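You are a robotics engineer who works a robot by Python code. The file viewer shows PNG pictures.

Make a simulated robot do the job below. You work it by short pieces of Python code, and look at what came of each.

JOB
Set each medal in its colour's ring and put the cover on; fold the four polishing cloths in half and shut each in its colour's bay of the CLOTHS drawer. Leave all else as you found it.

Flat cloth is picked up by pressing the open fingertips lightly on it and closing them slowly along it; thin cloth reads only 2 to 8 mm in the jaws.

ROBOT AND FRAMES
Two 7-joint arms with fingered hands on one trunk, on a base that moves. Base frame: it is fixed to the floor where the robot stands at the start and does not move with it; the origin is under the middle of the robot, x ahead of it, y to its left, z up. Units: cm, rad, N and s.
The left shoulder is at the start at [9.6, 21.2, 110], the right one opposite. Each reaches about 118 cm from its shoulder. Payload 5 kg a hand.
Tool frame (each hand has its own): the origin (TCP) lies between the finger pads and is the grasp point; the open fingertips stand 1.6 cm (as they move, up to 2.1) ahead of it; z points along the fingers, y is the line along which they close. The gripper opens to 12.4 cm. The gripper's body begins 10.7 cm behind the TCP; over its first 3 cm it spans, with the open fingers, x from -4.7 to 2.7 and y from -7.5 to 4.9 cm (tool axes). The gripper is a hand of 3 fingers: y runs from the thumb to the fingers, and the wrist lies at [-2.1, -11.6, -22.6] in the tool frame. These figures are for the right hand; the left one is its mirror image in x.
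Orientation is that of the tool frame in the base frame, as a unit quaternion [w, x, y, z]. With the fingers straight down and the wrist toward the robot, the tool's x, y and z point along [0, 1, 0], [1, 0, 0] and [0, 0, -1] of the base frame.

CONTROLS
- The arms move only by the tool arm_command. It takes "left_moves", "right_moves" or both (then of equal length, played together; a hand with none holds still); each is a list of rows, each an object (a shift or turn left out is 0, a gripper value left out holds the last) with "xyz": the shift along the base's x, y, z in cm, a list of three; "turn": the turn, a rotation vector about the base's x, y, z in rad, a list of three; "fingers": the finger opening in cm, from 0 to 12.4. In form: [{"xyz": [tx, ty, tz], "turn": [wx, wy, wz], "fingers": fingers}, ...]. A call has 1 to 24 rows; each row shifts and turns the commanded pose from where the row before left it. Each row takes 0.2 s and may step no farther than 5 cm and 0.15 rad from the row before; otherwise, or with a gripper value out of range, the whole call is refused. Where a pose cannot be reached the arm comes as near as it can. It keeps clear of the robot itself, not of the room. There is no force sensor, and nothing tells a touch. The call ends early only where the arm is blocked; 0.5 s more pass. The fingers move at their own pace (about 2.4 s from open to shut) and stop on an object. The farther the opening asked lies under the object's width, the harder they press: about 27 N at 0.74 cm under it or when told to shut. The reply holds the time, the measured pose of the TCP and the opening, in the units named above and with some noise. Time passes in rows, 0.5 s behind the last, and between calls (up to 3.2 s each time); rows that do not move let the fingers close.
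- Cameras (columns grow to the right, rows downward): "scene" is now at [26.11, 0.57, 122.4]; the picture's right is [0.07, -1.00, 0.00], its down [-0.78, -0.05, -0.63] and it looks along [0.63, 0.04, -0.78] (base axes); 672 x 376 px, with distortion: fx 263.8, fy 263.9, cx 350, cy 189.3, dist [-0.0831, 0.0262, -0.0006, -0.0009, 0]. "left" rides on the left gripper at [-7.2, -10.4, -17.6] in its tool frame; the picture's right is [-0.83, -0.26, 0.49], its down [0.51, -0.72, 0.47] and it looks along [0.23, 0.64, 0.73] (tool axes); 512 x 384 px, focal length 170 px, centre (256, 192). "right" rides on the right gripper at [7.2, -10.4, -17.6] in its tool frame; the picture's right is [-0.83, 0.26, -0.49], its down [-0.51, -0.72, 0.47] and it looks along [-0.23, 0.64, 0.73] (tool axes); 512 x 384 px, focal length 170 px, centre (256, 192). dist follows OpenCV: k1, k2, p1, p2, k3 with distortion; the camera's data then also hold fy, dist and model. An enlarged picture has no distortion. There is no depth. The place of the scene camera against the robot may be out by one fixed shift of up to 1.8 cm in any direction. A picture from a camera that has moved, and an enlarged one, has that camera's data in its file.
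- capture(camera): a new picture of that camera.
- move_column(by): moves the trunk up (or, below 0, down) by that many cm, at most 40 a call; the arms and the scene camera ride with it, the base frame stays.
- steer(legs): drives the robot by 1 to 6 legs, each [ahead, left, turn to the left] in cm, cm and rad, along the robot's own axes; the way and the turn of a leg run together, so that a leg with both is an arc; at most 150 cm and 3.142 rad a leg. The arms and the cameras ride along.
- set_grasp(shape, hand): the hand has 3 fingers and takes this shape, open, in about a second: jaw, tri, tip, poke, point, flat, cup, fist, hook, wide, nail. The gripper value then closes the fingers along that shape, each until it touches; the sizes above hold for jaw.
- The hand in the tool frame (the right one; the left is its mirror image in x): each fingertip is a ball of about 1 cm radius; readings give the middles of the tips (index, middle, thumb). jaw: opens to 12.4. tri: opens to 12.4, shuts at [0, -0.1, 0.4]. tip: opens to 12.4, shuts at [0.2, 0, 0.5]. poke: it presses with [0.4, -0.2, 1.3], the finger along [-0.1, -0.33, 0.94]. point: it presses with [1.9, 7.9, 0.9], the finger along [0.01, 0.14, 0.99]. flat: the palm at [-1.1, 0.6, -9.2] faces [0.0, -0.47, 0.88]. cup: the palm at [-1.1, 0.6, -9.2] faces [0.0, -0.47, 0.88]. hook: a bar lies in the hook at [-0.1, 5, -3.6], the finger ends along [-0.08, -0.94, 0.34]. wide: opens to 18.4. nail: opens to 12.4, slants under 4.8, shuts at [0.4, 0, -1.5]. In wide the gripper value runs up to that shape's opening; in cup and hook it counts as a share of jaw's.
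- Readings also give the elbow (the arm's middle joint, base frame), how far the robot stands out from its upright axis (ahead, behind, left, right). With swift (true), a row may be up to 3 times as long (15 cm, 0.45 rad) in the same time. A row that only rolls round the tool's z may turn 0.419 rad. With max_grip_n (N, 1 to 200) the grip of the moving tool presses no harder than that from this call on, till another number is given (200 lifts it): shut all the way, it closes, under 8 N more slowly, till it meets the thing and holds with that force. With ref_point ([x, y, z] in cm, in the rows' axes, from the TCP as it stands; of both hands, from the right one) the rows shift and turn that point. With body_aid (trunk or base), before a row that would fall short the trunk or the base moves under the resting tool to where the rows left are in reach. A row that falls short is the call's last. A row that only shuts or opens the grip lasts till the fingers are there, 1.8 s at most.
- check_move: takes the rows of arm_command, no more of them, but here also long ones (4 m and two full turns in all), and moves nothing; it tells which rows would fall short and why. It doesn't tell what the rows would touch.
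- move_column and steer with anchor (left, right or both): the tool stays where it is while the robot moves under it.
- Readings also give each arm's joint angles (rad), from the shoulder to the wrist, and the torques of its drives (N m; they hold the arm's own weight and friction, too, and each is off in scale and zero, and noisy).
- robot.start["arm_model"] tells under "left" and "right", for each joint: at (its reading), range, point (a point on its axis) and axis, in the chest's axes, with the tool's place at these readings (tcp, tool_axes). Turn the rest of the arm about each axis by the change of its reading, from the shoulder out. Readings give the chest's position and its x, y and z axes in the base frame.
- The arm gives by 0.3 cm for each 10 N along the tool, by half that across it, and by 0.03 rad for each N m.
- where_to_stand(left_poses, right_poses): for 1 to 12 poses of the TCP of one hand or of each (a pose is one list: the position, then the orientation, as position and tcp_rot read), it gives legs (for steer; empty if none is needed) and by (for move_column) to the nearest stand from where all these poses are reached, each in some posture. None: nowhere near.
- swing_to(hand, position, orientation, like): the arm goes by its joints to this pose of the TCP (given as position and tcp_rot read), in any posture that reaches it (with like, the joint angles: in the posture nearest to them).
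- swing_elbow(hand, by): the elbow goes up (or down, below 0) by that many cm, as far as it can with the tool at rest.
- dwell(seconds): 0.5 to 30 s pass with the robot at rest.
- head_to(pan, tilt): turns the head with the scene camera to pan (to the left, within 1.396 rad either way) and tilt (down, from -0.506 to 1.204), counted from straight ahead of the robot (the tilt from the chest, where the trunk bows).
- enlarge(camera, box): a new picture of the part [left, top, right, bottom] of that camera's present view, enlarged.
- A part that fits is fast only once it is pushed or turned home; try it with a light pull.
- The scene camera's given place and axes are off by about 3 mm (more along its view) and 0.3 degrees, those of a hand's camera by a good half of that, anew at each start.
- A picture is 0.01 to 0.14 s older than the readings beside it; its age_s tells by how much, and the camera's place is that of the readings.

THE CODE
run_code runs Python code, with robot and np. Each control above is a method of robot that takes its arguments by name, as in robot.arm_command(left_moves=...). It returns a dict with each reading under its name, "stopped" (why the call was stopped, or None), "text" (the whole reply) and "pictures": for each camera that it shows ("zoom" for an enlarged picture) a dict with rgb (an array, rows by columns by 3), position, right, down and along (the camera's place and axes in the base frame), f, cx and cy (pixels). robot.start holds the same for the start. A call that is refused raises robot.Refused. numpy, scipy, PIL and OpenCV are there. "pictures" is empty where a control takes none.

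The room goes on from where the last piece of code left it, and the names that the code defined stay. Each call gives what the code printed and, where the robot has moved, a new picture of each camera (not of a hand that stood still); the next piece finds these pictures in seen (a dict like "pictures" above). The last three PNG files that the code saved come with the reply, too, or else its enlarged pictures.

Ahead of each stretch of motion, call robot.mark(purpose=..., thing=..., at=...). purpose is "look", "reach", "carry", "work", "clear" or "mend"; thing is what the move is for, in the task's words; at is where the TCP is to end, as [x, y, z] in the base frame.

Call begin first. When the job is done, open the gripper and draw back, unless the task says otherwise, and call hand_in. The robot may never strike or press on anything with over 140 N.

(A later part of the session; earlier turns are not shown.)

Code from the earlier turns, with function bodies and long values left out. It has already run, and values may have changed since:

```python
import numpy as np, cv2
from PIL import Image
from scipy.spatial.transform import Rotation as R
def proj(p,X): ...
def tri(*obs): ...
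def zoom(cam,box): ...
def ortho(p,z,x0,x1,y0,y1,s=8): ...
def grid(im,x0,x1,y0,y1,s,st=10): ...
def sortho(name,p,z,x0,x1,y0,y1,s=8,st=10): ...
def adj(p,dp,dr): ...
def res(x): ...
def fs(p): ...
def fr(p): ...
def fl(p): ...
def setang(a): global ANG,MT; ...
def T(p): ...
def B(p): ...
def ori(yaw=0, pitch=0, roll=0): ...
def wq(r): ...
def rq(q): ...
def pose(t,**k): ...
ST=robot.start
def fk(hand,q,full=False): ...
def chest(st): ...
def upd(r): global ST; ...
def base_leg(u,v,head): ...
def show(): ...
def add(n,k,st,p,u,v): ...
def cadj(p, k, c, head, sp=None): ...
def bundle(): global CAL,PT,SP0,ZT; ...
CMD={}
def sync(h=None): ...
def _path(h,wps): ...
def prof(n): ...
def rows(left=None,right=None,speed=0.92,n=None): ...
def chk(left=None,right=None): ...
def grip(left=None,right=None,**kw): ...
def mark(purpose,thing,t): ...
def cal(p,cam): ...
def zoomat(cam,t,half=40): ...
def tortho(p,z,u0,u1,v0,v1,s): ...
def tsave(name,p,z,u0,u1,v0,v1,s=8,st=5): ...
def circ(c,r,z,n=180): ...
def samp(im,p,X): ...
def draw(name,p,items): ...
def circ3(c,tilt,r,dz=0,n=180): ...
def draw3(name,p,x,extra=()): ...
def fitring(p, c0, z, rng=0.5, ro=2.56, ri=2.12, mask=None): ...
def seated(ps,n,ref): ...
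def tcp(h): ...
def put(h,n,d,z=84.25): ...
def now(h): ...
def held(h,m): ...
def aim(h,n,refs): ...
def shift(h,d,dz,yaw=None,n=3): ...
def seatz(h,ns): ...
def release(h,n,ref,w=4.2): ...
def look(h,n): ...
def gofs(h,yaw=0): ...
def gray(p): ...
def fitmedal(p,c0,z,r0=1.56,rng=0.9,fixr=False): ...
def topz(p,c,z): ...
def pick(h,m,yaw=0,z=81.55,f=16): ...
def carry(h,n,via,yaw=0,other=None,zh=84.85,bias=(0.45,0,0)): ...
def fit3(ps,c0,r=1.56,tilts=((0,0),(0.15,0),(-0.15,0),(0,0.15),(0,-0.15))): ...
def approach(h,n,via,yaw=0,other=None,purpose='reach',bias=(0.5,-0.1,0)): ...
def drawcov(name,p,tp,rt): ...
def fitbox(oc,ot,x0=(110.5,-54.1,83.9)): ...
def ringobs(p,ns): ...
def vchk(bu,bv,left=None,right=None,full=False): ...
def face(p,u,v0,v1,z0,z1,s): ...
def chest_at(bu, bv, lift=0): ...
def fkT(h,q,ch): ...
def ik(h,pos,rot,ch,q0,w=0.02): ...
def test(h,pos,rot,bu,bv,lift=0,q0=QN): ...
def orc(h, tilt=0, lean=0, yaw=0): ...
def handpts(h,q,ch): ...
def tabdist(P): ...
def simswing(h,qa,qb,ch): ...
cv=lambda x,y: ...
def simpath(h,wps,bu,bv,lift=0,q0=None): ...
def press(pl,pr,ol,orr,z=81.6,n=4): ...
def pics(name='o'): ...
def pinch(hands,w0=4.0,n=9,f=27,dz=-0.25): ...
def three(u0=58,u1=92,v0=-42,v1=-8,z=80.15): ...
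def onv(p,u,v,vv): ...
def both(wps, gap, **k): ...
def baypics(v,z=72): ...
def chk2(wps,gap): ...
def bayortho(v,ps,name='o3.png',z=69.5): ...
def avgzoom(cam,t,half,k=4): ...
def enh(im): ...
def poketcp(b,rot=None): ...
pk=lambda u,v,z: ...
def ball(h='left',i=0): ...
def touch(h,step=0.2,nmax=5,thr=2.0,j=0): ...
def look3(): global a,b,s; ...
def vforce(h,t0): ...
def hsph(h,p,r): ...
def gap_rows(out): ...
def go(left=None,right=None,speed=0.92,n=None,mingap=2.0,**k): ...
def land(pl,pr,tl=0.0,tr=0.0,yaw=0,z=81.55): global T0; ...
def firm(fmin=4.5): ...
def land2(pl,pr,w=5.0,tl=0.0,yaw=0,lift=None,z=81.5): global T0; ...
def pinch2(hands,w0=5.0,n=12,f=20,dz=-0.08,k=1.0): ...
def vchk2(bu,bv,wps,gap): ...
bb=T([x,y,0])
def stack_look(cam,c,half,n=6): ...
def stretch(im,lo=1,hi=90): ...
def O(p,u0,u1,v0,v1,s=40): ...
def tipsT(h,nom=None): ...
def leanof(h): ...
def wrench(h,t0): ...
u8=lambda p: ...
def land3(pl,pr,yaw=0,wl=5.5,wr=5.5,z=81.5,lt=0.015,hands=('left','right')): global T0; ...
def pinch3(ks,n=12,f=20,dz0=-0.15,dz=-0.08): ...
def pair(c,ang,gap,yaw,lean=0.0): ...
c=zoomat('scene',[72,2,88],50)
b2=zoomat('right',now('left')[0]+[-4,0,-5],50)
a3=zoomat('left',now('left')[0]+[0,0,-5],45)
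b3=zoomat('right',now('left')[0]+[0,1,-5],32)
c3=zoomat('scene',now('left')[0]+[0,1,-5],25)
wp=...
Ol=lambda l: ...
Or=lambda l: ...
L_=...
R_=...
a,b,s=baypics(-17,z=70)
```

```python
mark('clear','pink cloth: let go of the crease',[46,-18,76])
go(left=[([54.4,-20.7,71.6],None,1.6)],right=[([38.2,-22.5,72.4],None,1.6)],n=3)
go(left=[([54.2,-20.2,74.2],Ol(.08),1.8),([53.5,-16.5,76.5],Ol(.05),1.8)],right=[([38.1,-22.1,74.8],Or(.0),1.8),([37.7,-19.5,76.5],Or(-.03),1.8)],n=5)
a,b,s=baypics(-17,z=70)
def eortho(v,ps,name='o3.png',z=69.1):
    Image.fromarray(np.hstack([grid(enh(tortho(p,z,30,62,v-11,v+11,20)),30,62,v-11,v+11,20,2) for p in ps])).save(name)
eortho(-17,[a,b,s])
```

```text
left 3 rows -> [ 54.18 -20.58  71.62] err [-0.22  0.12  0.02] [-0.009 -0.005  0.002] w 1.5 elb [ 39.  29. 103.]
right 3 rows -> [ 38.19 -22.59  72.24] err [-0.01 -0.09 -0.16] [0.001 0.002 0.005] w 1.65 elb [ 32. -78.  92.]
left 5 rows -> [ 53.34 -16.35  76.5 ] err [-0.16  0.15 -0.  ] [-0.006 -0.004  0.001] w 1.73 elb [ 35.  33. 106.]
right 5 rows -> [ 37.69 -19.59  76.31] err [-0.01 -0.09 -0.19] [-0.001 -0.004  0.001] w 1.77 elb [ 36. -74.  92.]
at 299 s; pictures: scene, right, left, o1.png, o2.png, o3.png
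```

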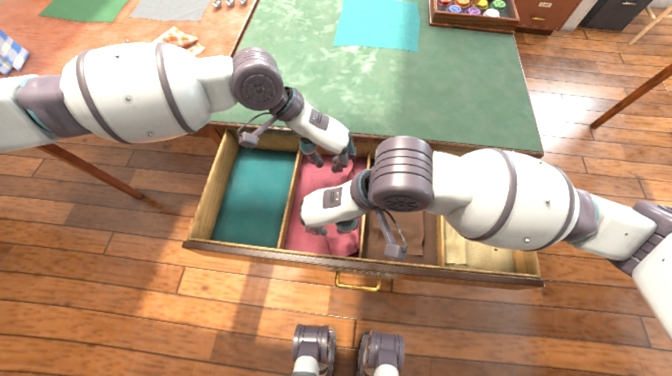

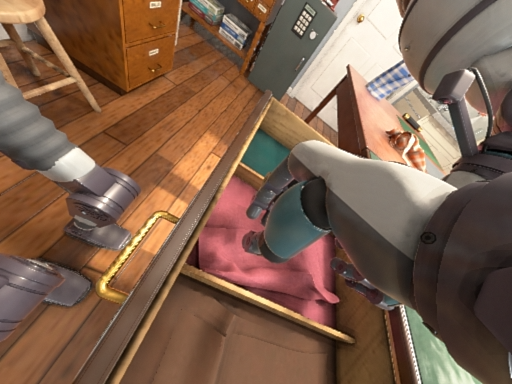

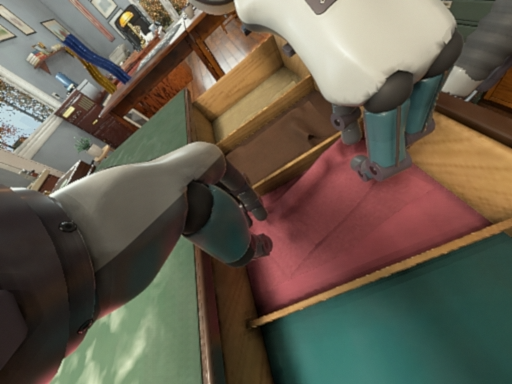

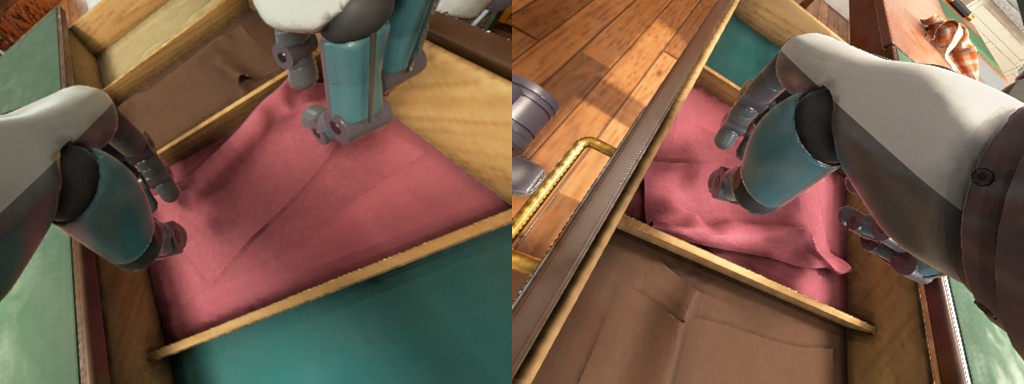

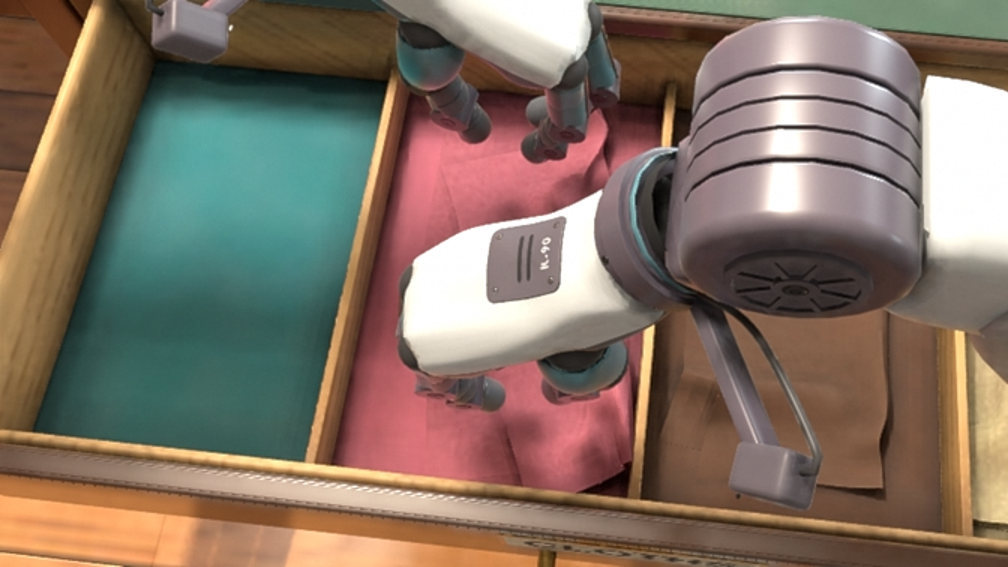

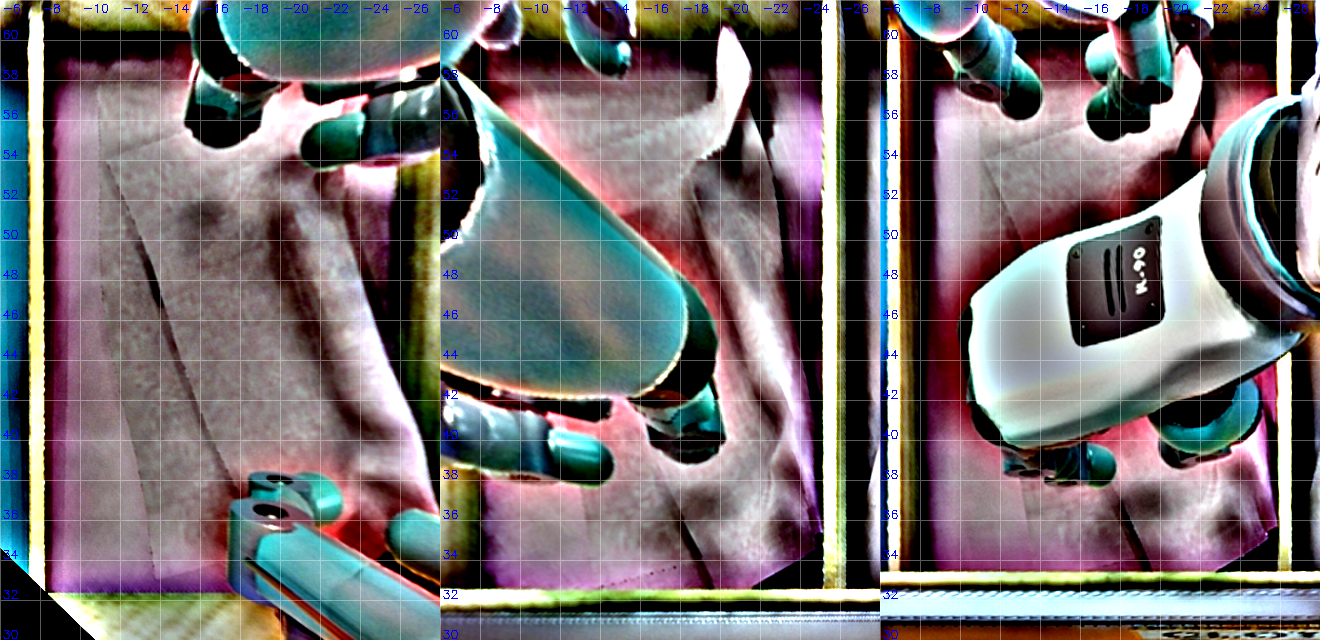

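```python
def rot2(a):return np.array([[np.cos(a),-np.sin(a)],[np.sin(a),np.cos(a)]])
f0,f1=np.array([53.9,-11.3]),np.array([57.6,-10.6]);da=-0.257
mp=lambda p:f1+rot2(da)@(np.array(p)-f0)
PL=np.array([51.0,-14.4]);PR=np.array([37.2,-20.2]);print(mp(PL),mp(PR),mp([31.2,-20]))
Y=lambda a:R.from_rotvec([0,0,a])
oL0=Y(0.13)*Ol(0.08);oR0=Y(0.13)*Or(-0.08);oL1=Y(-0.1)*Ol(0.08);oR1=Y(-0.1)*Or(-0.08)
print(vchk(bb[0],bb[1],left=[(np.r_[PL,70.2],oL0),(np.r_[mp(PL),70.2],oL1)],right=[(np.r_[PR,70.2],oR0),(np.r_[mp(PR),70.2],oR1)]))
L_=[(np.r_[PL,73.5],oL0,0.2),(np.r_[PL,71.3],oL0,0.2)];R_=[(np.r_[PR,73.5],oR0,0.2),(np.r_[PR,71.3],oR0,0.2)]
print(gap_rows(rows(L_+[(np.r_[mp(PL),70.2],oL1)],R_+[(np.r_[mp(PR),70.2],oR1)],0.9,None)[0]).round(1))
```

```text
[ 54.00728637 -12.86106363] [ 39.18627623 -14.96288631] [ 33.43417106 -13.24437356]
every row is in reach
[7.2 6.6 6.4 6.3 6.6]
at 299 s; pictures: scene
```

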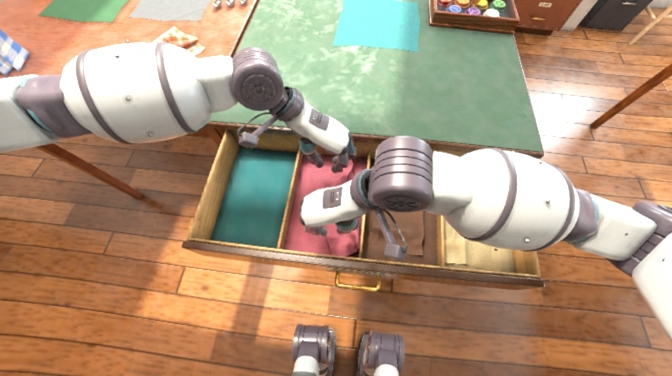

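```python
mark('mend','pink cloth: fingertips on its top half',[44,-17.3,70.4])
go(left=L_,right=R_,n=5)
T0={h:np.array(ST[h+'_joint torques']) for h in CMD}
go(left=[(np.r_[PL,70.35],)],right=[(np.r_[PR,70.35],)],n=2)
for h in CMD:print(h,now(h)[0].round(2),'F',vforce(h,T0[h]),tipsT(h).round(2).tolist())
a,b,s=baypics(-17,z=70)
eortho(-17,[a,b,s])
```

```text
left 5 rows -> [ 50.83 -14.44  71.32] err [-0.17 -0.04  0.02] [-0.007  0.003  0.003] w 0.0 elb [ 32.  34. 105.]
right 5 rows -> [ 37.27 -20.03  71.28] err [ 0.07  0.17 -0.02] [ 0.001 -0.002  0.001] w 0.08 elb [ 36. -73.  91.]
left 2 rows -> [ 50.83 -14.38  70.6 ] err [-0.17  0.02  0.25] [-0.009  0.001 -0.001] w 0.0 elb [ 32.  34. 104.]
right 2 rows -> [ 37.27 -19.97  70.66] err [0.07 0.23 0.31] [ 0.003 -0.     0.001] w 0.16 elb [ 35. -73.  91.]
left [ 50.8  -14.47  70.53] F 3.2 [[50.29, -15.1, 70.03], [52.39, -14.52, 70.13], [50.87, -13.9, 70.25]]
right [ 37.16 -20.04  70.4 ] F 8.0 [[36.17, -19.19, 69.77], [38.6, -18.76, 69.84], [37.32, -21.32, 70.14]]
at 302 s; pictures: scene, right, left, o1.png, o2.png, o3.png
```

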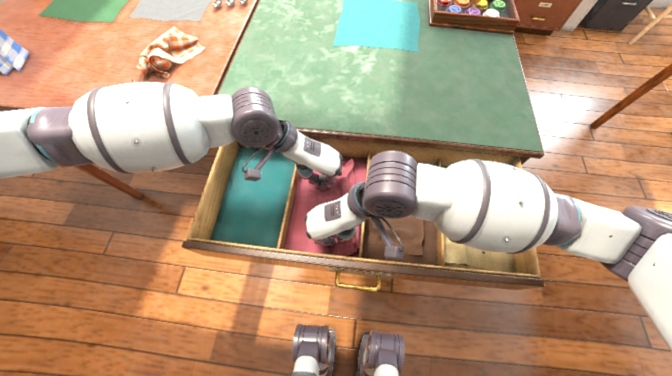

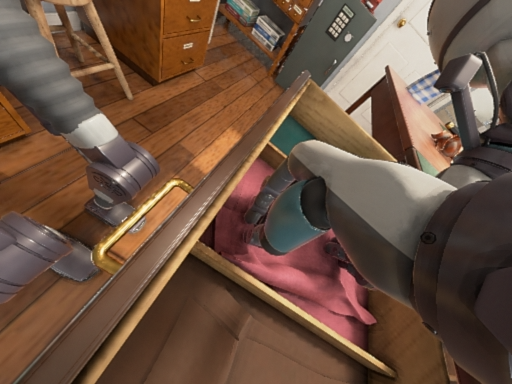

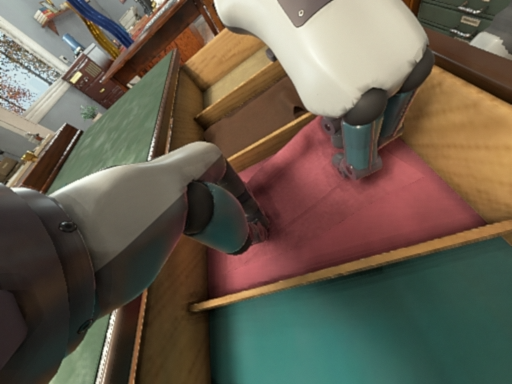

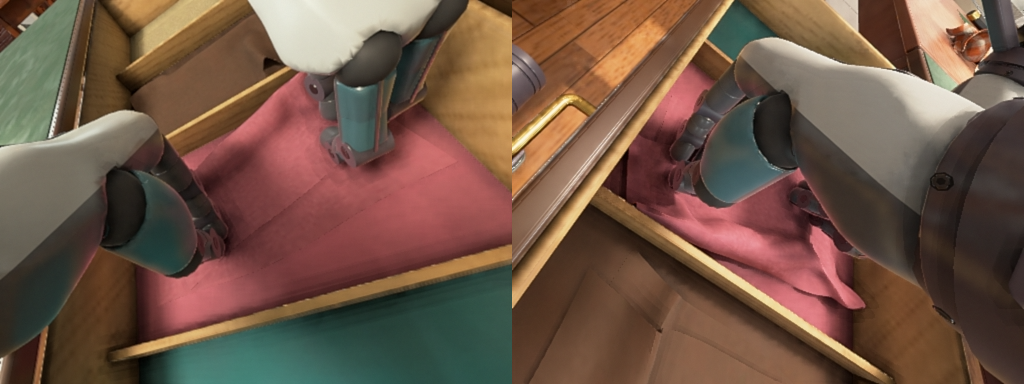

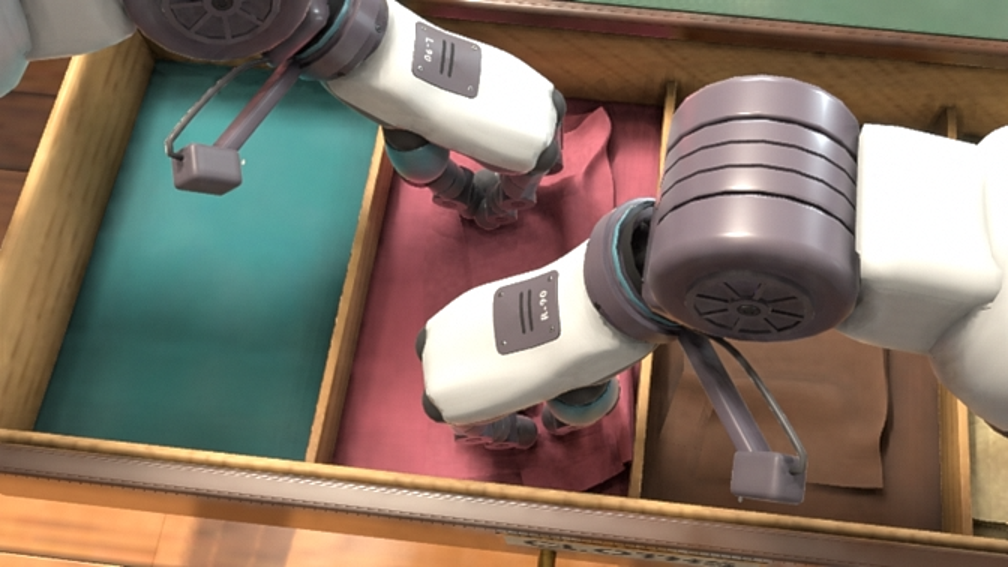

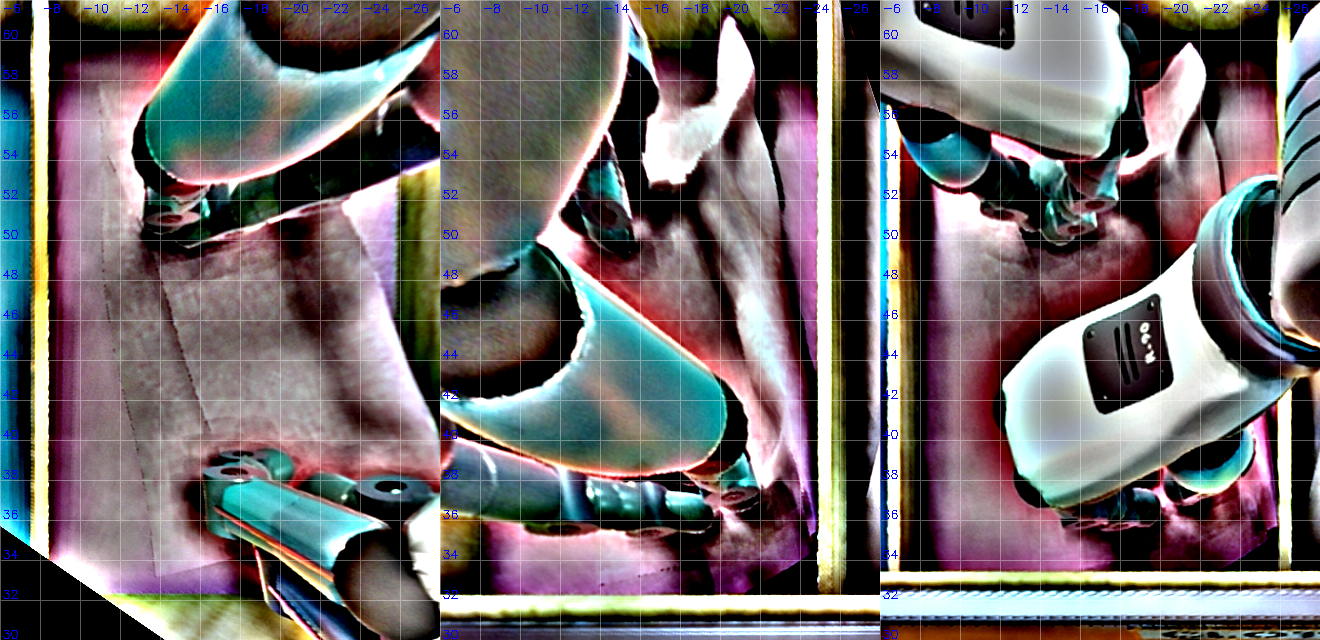

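```python
def slide(t,zl=70.28,zr=70.38,n=6):
    pl=PL+(mp(PL)-PL)*t;pr=PR+(mp(PR)-PR)*t;y=0.13-0.23*t
    go(left=[(np.r_[pl,zl],Y(y)*Ol(0.08))],right=[(np.r_[pr,zr],Y(y)*Or(-0.08))],n=n)
mark('mend','pink cloth: slide its top half straight',[46.6,-14,70.3])
slide(0.6)
a,b,s=baypics(-17,z=70)
eortho(-17,[a,b,s])
```

```text
left 6 rows -> [ 52.67 -13.45  70.54] err [-0.13  0.03  0.26] [-0.012  0.003  0.006] w 0.0 elb [ 33.  34. 105.]
right 6 rows -> [ 38.37 -16.93  70.56] err [-0.02  0.12  0.18] [0.002 0.007 0.007] w 0.22 elb [ 36. -70.  89.]
at 304 s; pictures: scene, right, left, o1.png, o2.png, o3.png
```

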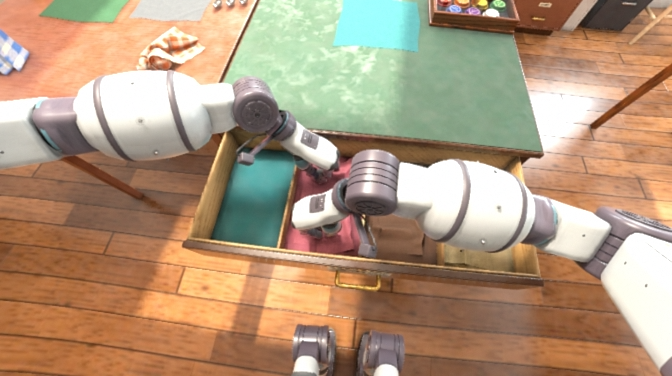

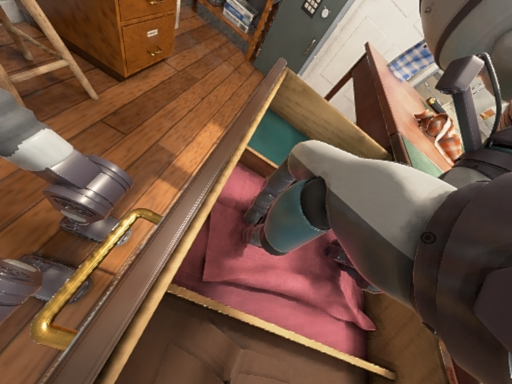

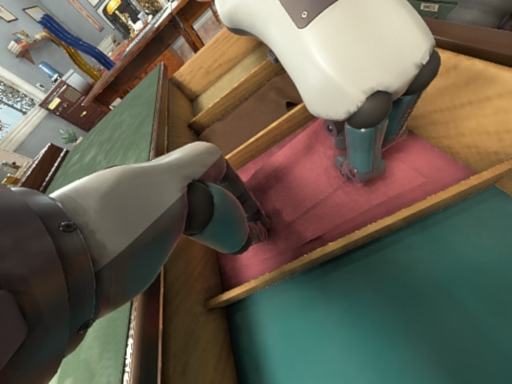

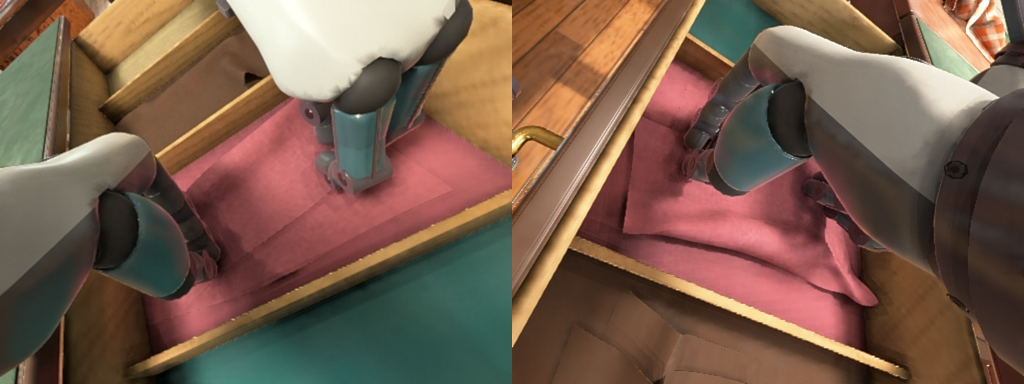

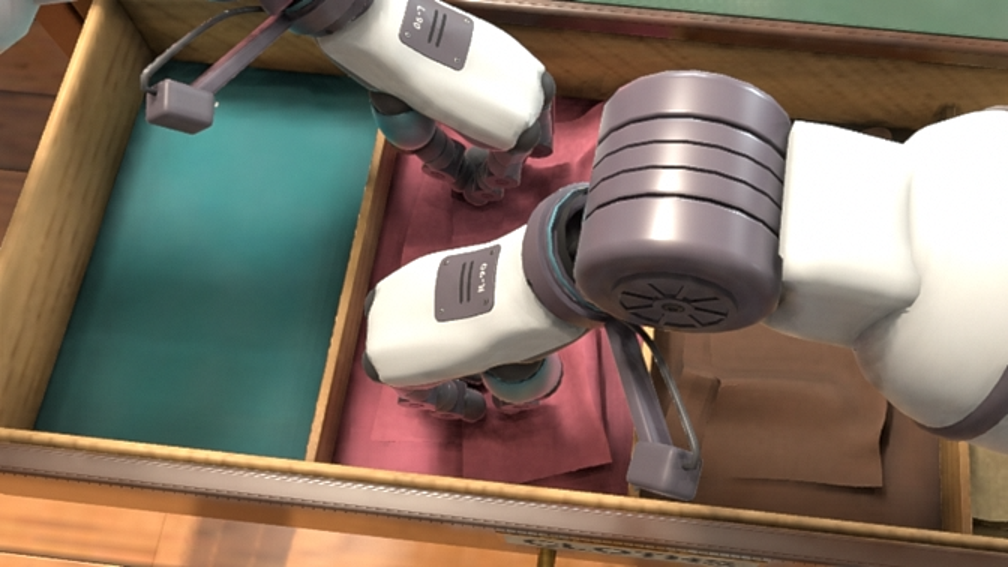

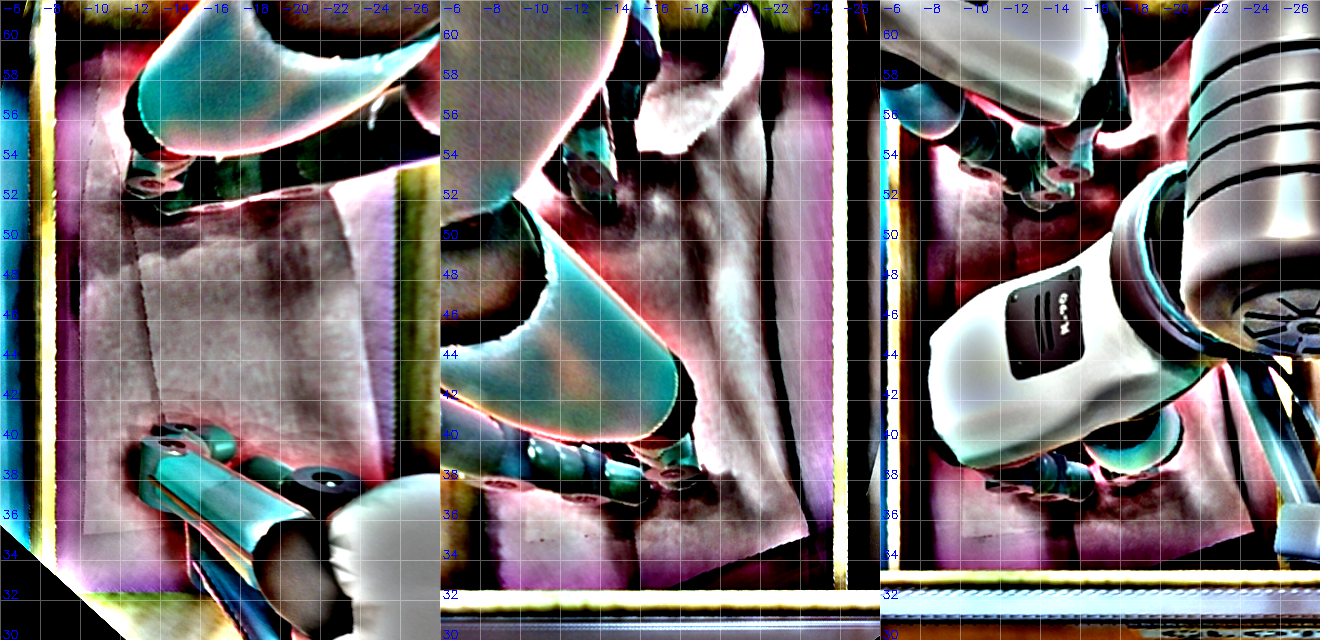

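```python
OPR=orc('right',lean=0.1,tilt=-0.3)
BR=np.array([0.45,0.1,0.35])
pkr=lambda u,v,z,o=None:np.array([u,v,z])-T((o or OPR).apply(BR))
print(vchk(bb[0],bb[1],right=[([38.4,-17,73],),([37.5,-17.3,78],OPR),(pkr(33.9,-17.4,69.7),OPR),(pkr(35.5,-11.3,69.7),OPR)],left=[([52.8,-13.4,73],),([55,-13,81],Ol(0)),([55,-13,81],),([55,-13,81],)]))
mark('mend','pink cloth: finger to its top corner',pkr(33.9,-17.4,72))
go(right=[([38.4,-17,73],),([37.5,-17.3,78],OPR)],left=[([52.8,-13.4,73.5],),([55,-13,81],Ol(0))],n=5)
upd(robot.set_grasp(shape='poke',hand='right'));print(ST['right_shape'],ST['right_grip_width'],ST['right_fingertips']);CMD['right'][2]=ST['right_grip_width']
print(tipsT('right').round(1))
a,b,s=baypics(-17,z=70)
eortho(-17,[a,b,s])
```

```text
every row is in reach
left 5 rows -> [ 54.63 -12.91  81.1 ] err [-0.37  0.09  0.1 ] [-0.007  0.003 -0.005] w 0.0 elb [ 32.  35. 110.]
right 5 rows -> [ 37.64 -17.32  77.89] err [ 0.14 -0.02 -0.11] [ 0.    -0.004 -0.001] w 0.29 elb [ 36. -74.  92.]
poke 0.0 [[0.22, 0.96, 0.53], [-1.23, -0.4, -5.05], [1.32, 0.04, -4.68]]
[[ 37.1 -16.3  77.4]
 [ 40.1 -18.2  82.2]
 [ 37.6 -17.8  82.6]]
at 310 s; pictures: scene, right, left, o1.png, o2.png, o3.png
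```

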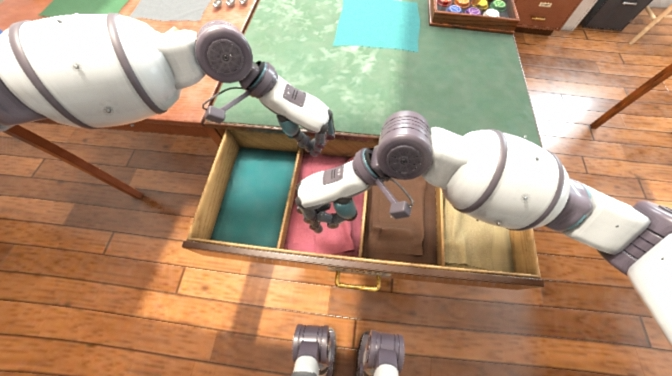

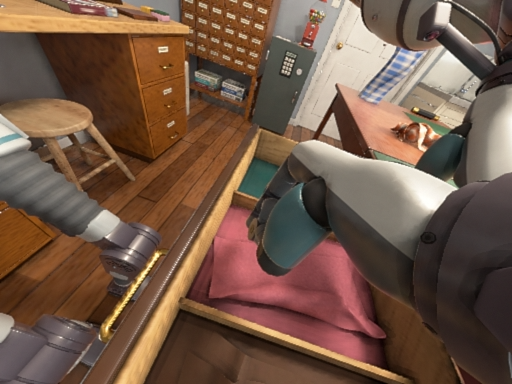

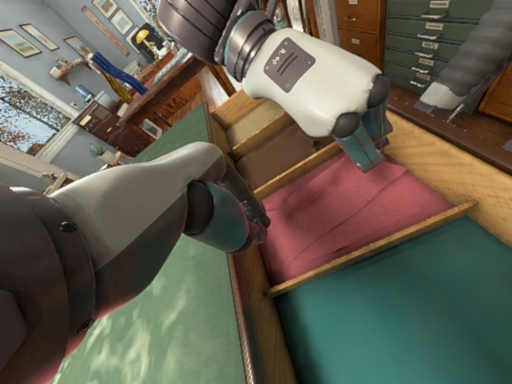

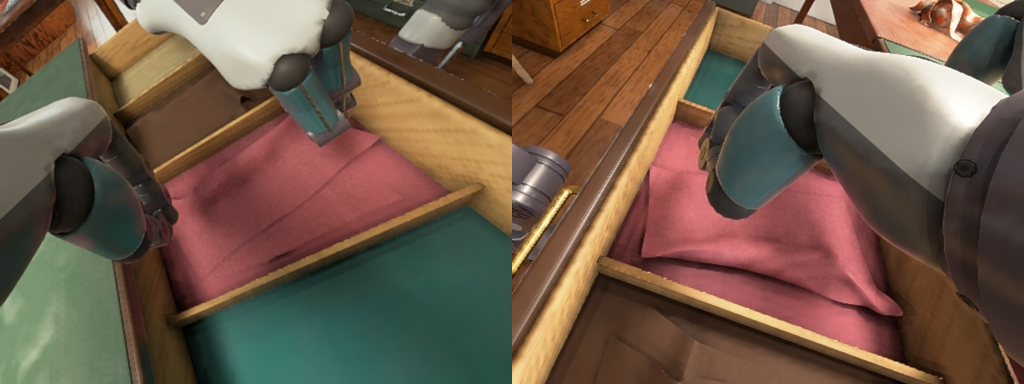

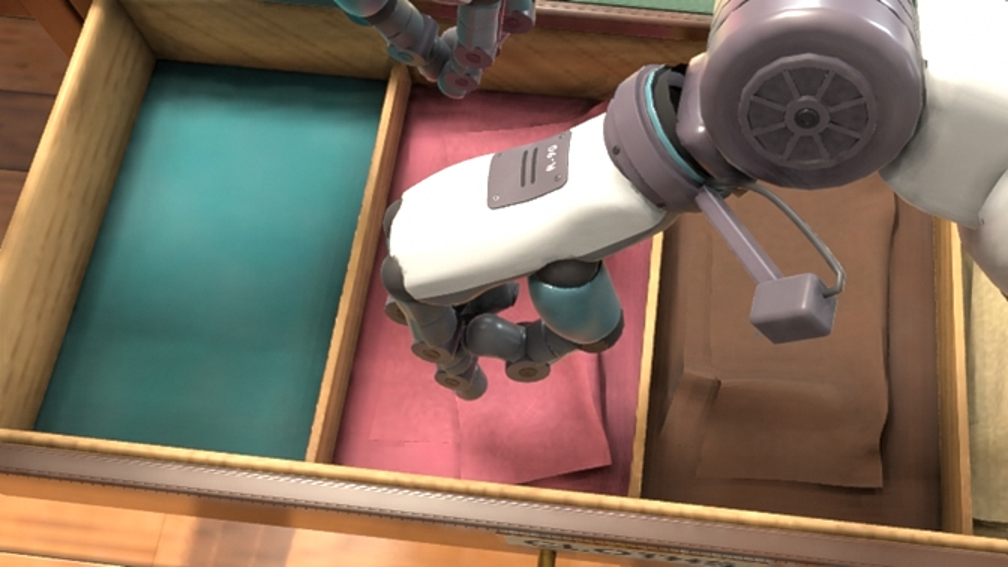

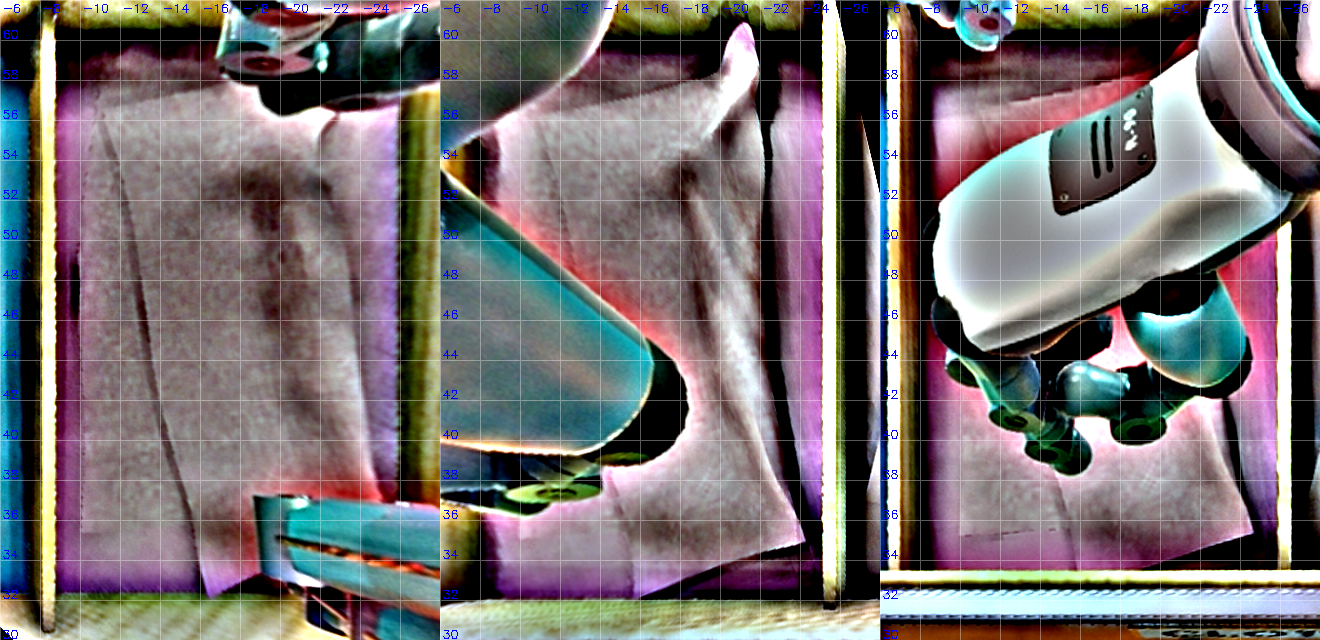

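```python
OPR=orc('right',lean=0.1,tilt=-0.42)
BR=np.array([0.22,0.96,0.53])
print(vchk(bb[0],bb[1],right=[(pkr(34.6,-17.4,73),OPR),(pkr(33.9,-17.4,69.5),OPR),(pkr(35.5,-11.3,69.5),OPR)]))
go(right=[(pkr(35.0,-17.4,73.5),OPR),(pkr(34.0,-17.4,70.8),OPR)],n=5)
T0['right']=np.array(ST['right_joint torques']);print(ball('right').round(2))
d=np.array([33.9,-17.4,69.72])-ball('right');c=CMD['right'][0]
go(right=[(c+d,)],n=3);print(ball('right').round(2),wrench('right',T0['right']),ST['right_fingertips'])
def nearpics(v=-15):
    a=zoomat('left',[35,v,70],40);b=zoomat('right',[35,v,70],50);s=zoomat('scene',[37,v,70],32)
    Image.fromarray(np.clip(np.hstack([a['rgb'],b['rgb']])*1.3,0,255).astype(np.uint8)).save('o1.png');Image.fromarray(s['rgb']).save('o2.png')
nearpics()
```

```text
every row is in reach
right 5 rows -> [ 34.32 -18.24  70.82] err [-0.1   0.16 -0.28] [-0.001  0.003  0.   ] w 0.0 elb [ 32. -74.  89.]
[ 33.75 -18.07  70.72]
right 3 rows -> [ 34.53 -17.67  69.92] err [-0.03  0.05 -0.18] [-0.001  0.003  0.002] w 0.0 elb [ 33. -73.  89.]
[ 33.91 -17.55  70.01] (array([-0.1,  0.1,  3.2]), array([-0.85,  0.62, -0.67, -1.51, -0.44, -0.33, -0.23])) [[0.41, 0.1, 0.36], [-1.31, -0.35, -5.61], [0.82, -0.39, -5.01]]
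at 314 s; pictures: scene, right, o1.png, o2.png
```

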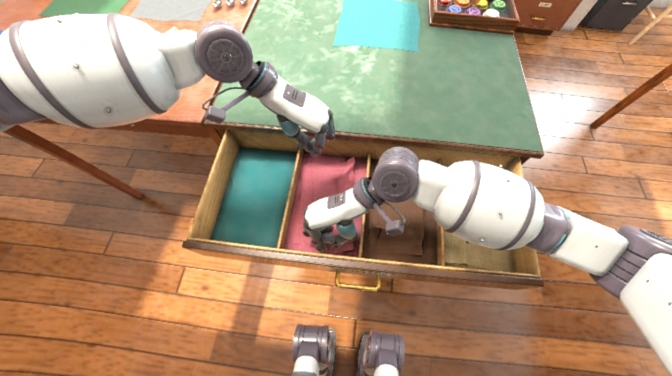

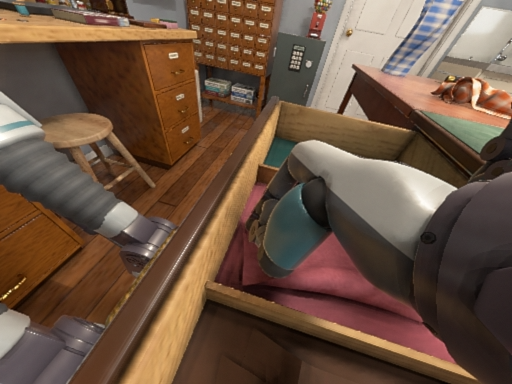

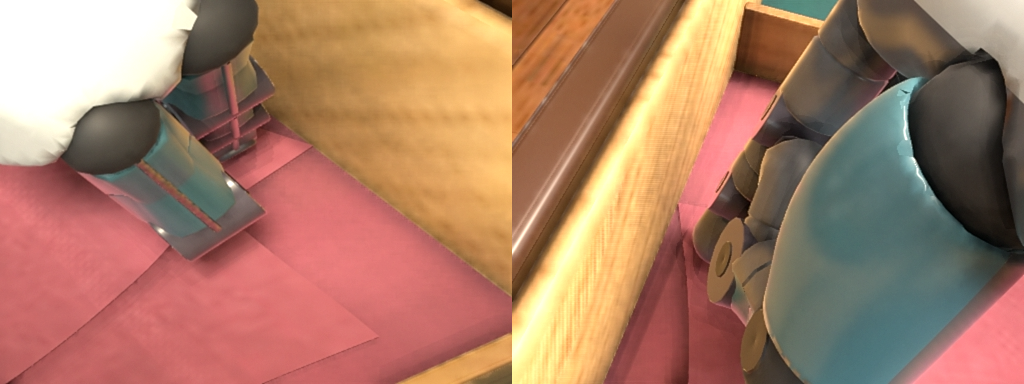

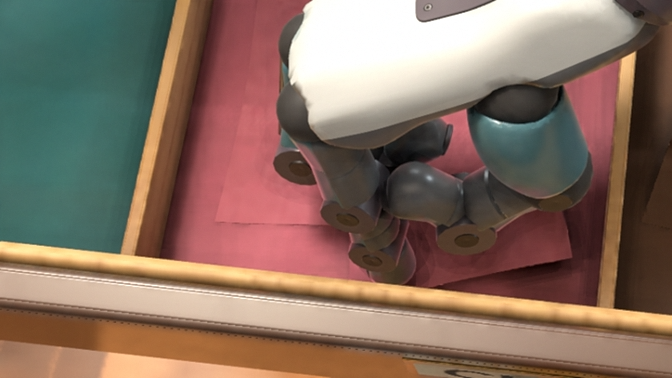

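```python
mark('mend','pink cloth: slide its top corner onto the lower one',CMD['right'][0]+[0.7,6,-0.3])
c=CMD['right'][0].copy()
go(right=[(c+[0,0,-0.3],)],n=2);print(ball('right').round(2),wrench('right',T0['right'])[0],ST['right_fingertips'])
go(right=[(c+[0.25,3.0,-0.3],)],n=6);print(ball('right').round(2),wrench('right',T0['right'])[0],ST['right_fingertips'])
a,b,s=baypics(-17,z=70)
eortho(-17,[a,b,s]);nearpics()
```

```text
right 2 rows -> [ 34.62 -17.63  70.05] err [0.06 0.09 0.25] [0.004 0.004 0.003] w 0.0 elb [ 33. -73.  88.]
[ 33.98 -17.56  69.91] [-1.9 -0.6 11.6] [[0.47, 0.09, 0.42], [-1.31, -0.35, -5.61], [0.83, -0.4, -5.0]]
right 6 rows -> [ 35.05 -14.84  70.04] err [ 0.23 -0.11  0.24] [-0.001  0.003 -0.002] w 0.0 elb [ 34. -71.  87.]
[ 34.35 -15.05  69.94] [-0.3 -6.  10.9] [[0.52, -0.19, 0.17], [-1.31, -0.35, -5.61], [0.85, -0.31, -5.01]]
at 319 s; pictures: scene, right, o3.png, o1.png, o2.png
```

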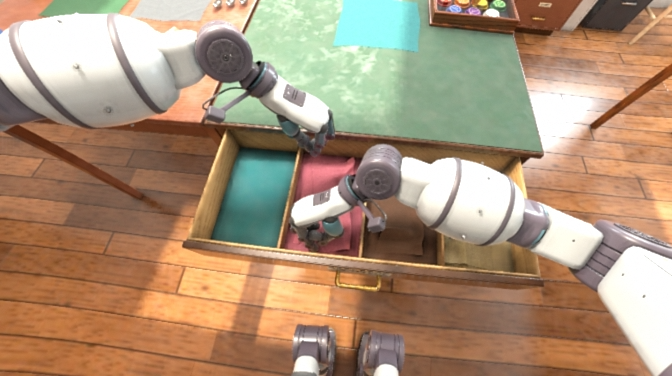

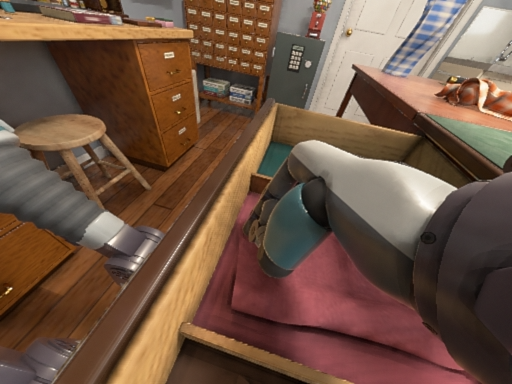

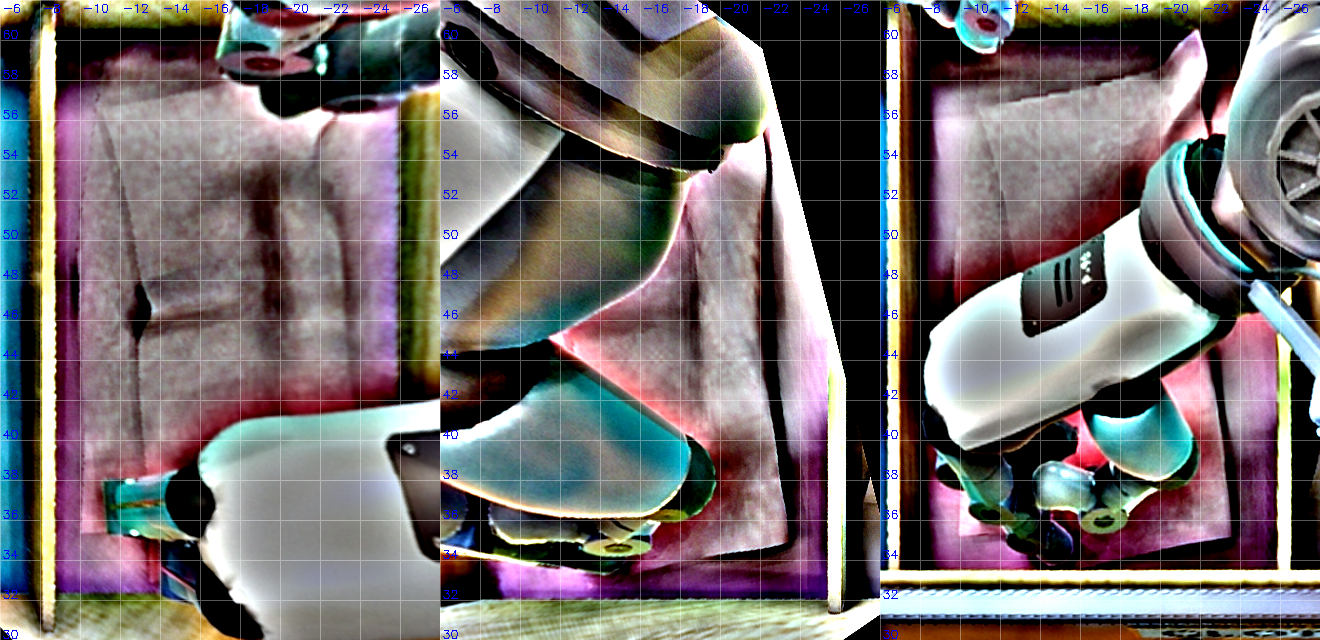

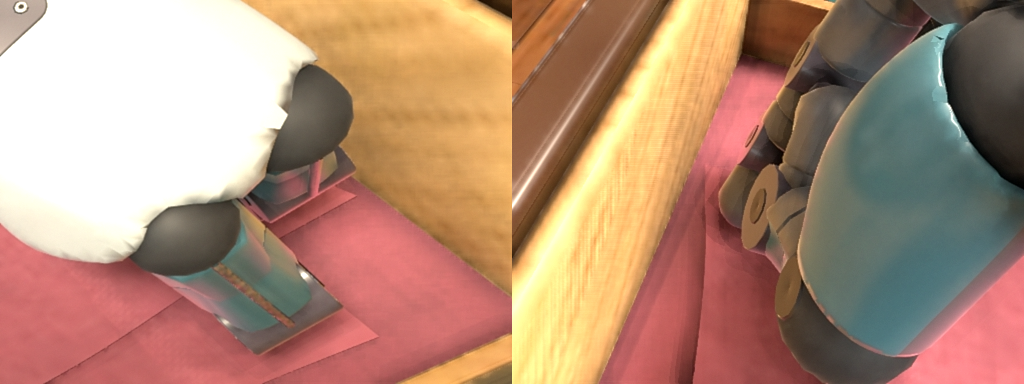

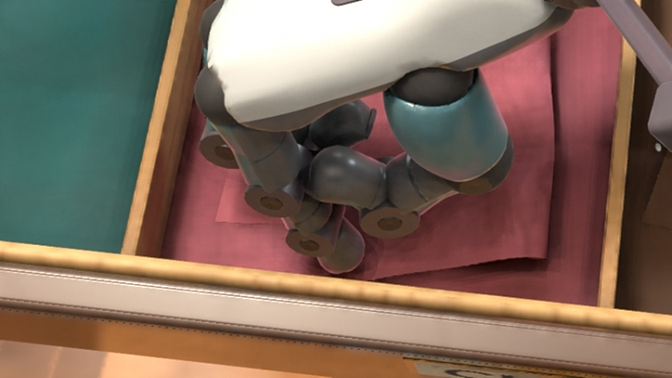

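```python
c=CMD['right'][0].copy()
go(right=[(c+[0.25,3.0,0.06],)],n=6);print(ball('right').round(2),wrench('right',T0['right'])[0],ST['right_fingertips'])
a,b,s=baypics(-17,z=70)
eortho(-17,[a,b,s]);nearpics(-12)
```

```text
right 6 rows -> [ 35.17 -12.07  69.79] err [ 0.11 -0.34 -0.07] [ 0.008 -0.003 -0.009] w 0.0 elb [ 35. -69.  87.]
[ 34.5  -12.98  69.87] [ -0.5 -16.9   6.3] [[0.58, -0.85, 0.01], [-1.16, -0.79, -6.13], [0.85, -0.31, -5.01]]
at 326 s; pictures: scene, right, o3.png, o1.png, o2.png
```

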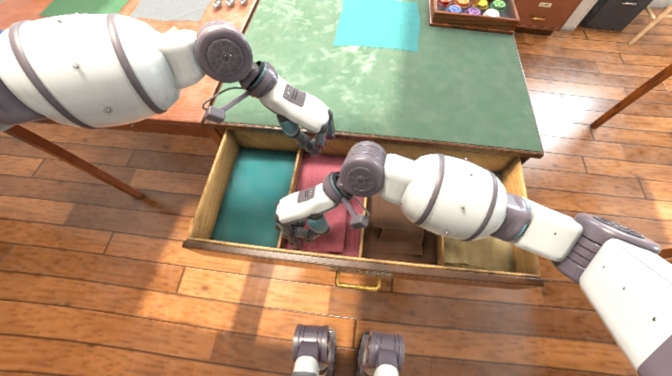

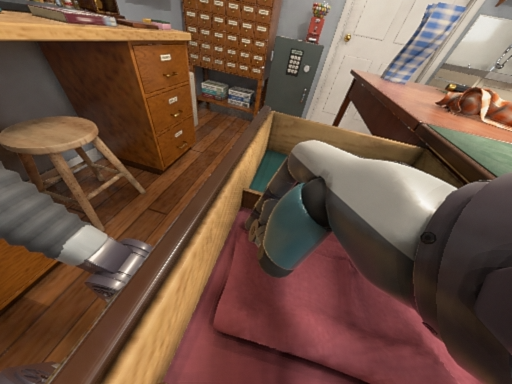

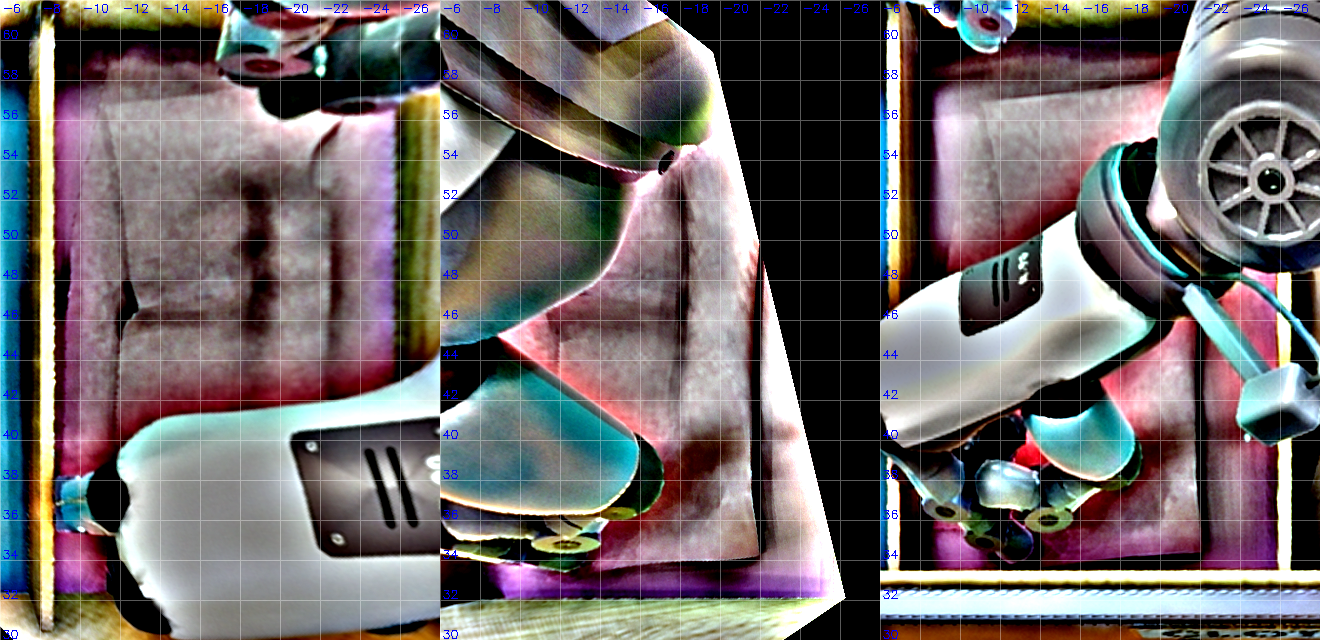

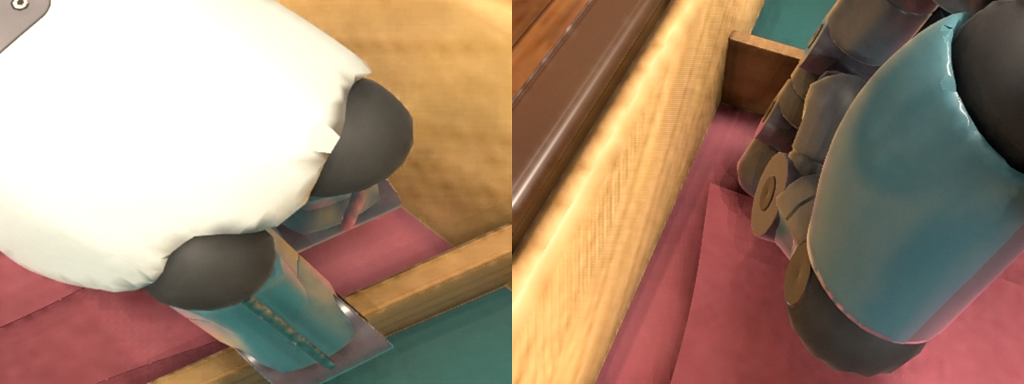

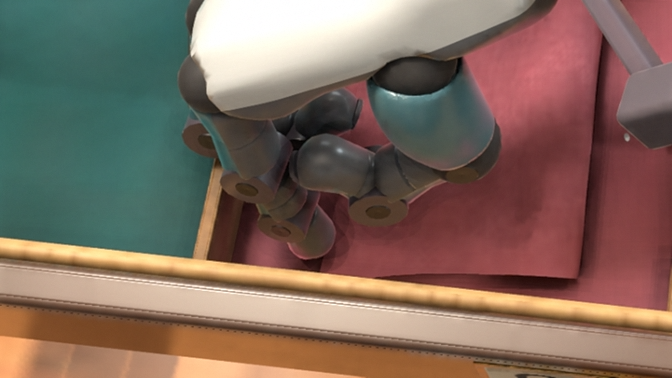

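```python
c=CMD['right'][0].copy()
mark('clear','pink cloth: lift the finger',c+[3,-9,9])
go(right=[(c+[0.05,-0.7,0.7],),(c+[0.6,-1.6,4],),(c+[3.5,-9,9],)],n=6)
a,b,s=baypics(-17,z=70)
eortho(-17,[a,b,s])
```

```text
right 6 rows -> [ 38.71 -20.69  78.82] err [ 0.15  0.03 -0.04] [ 0.001 -0.001  0.002] w 0.0 elb [ 35. -76.  93.]
at 328 s; pictures: scene, right, o1.png, o2.png, o3.png
```

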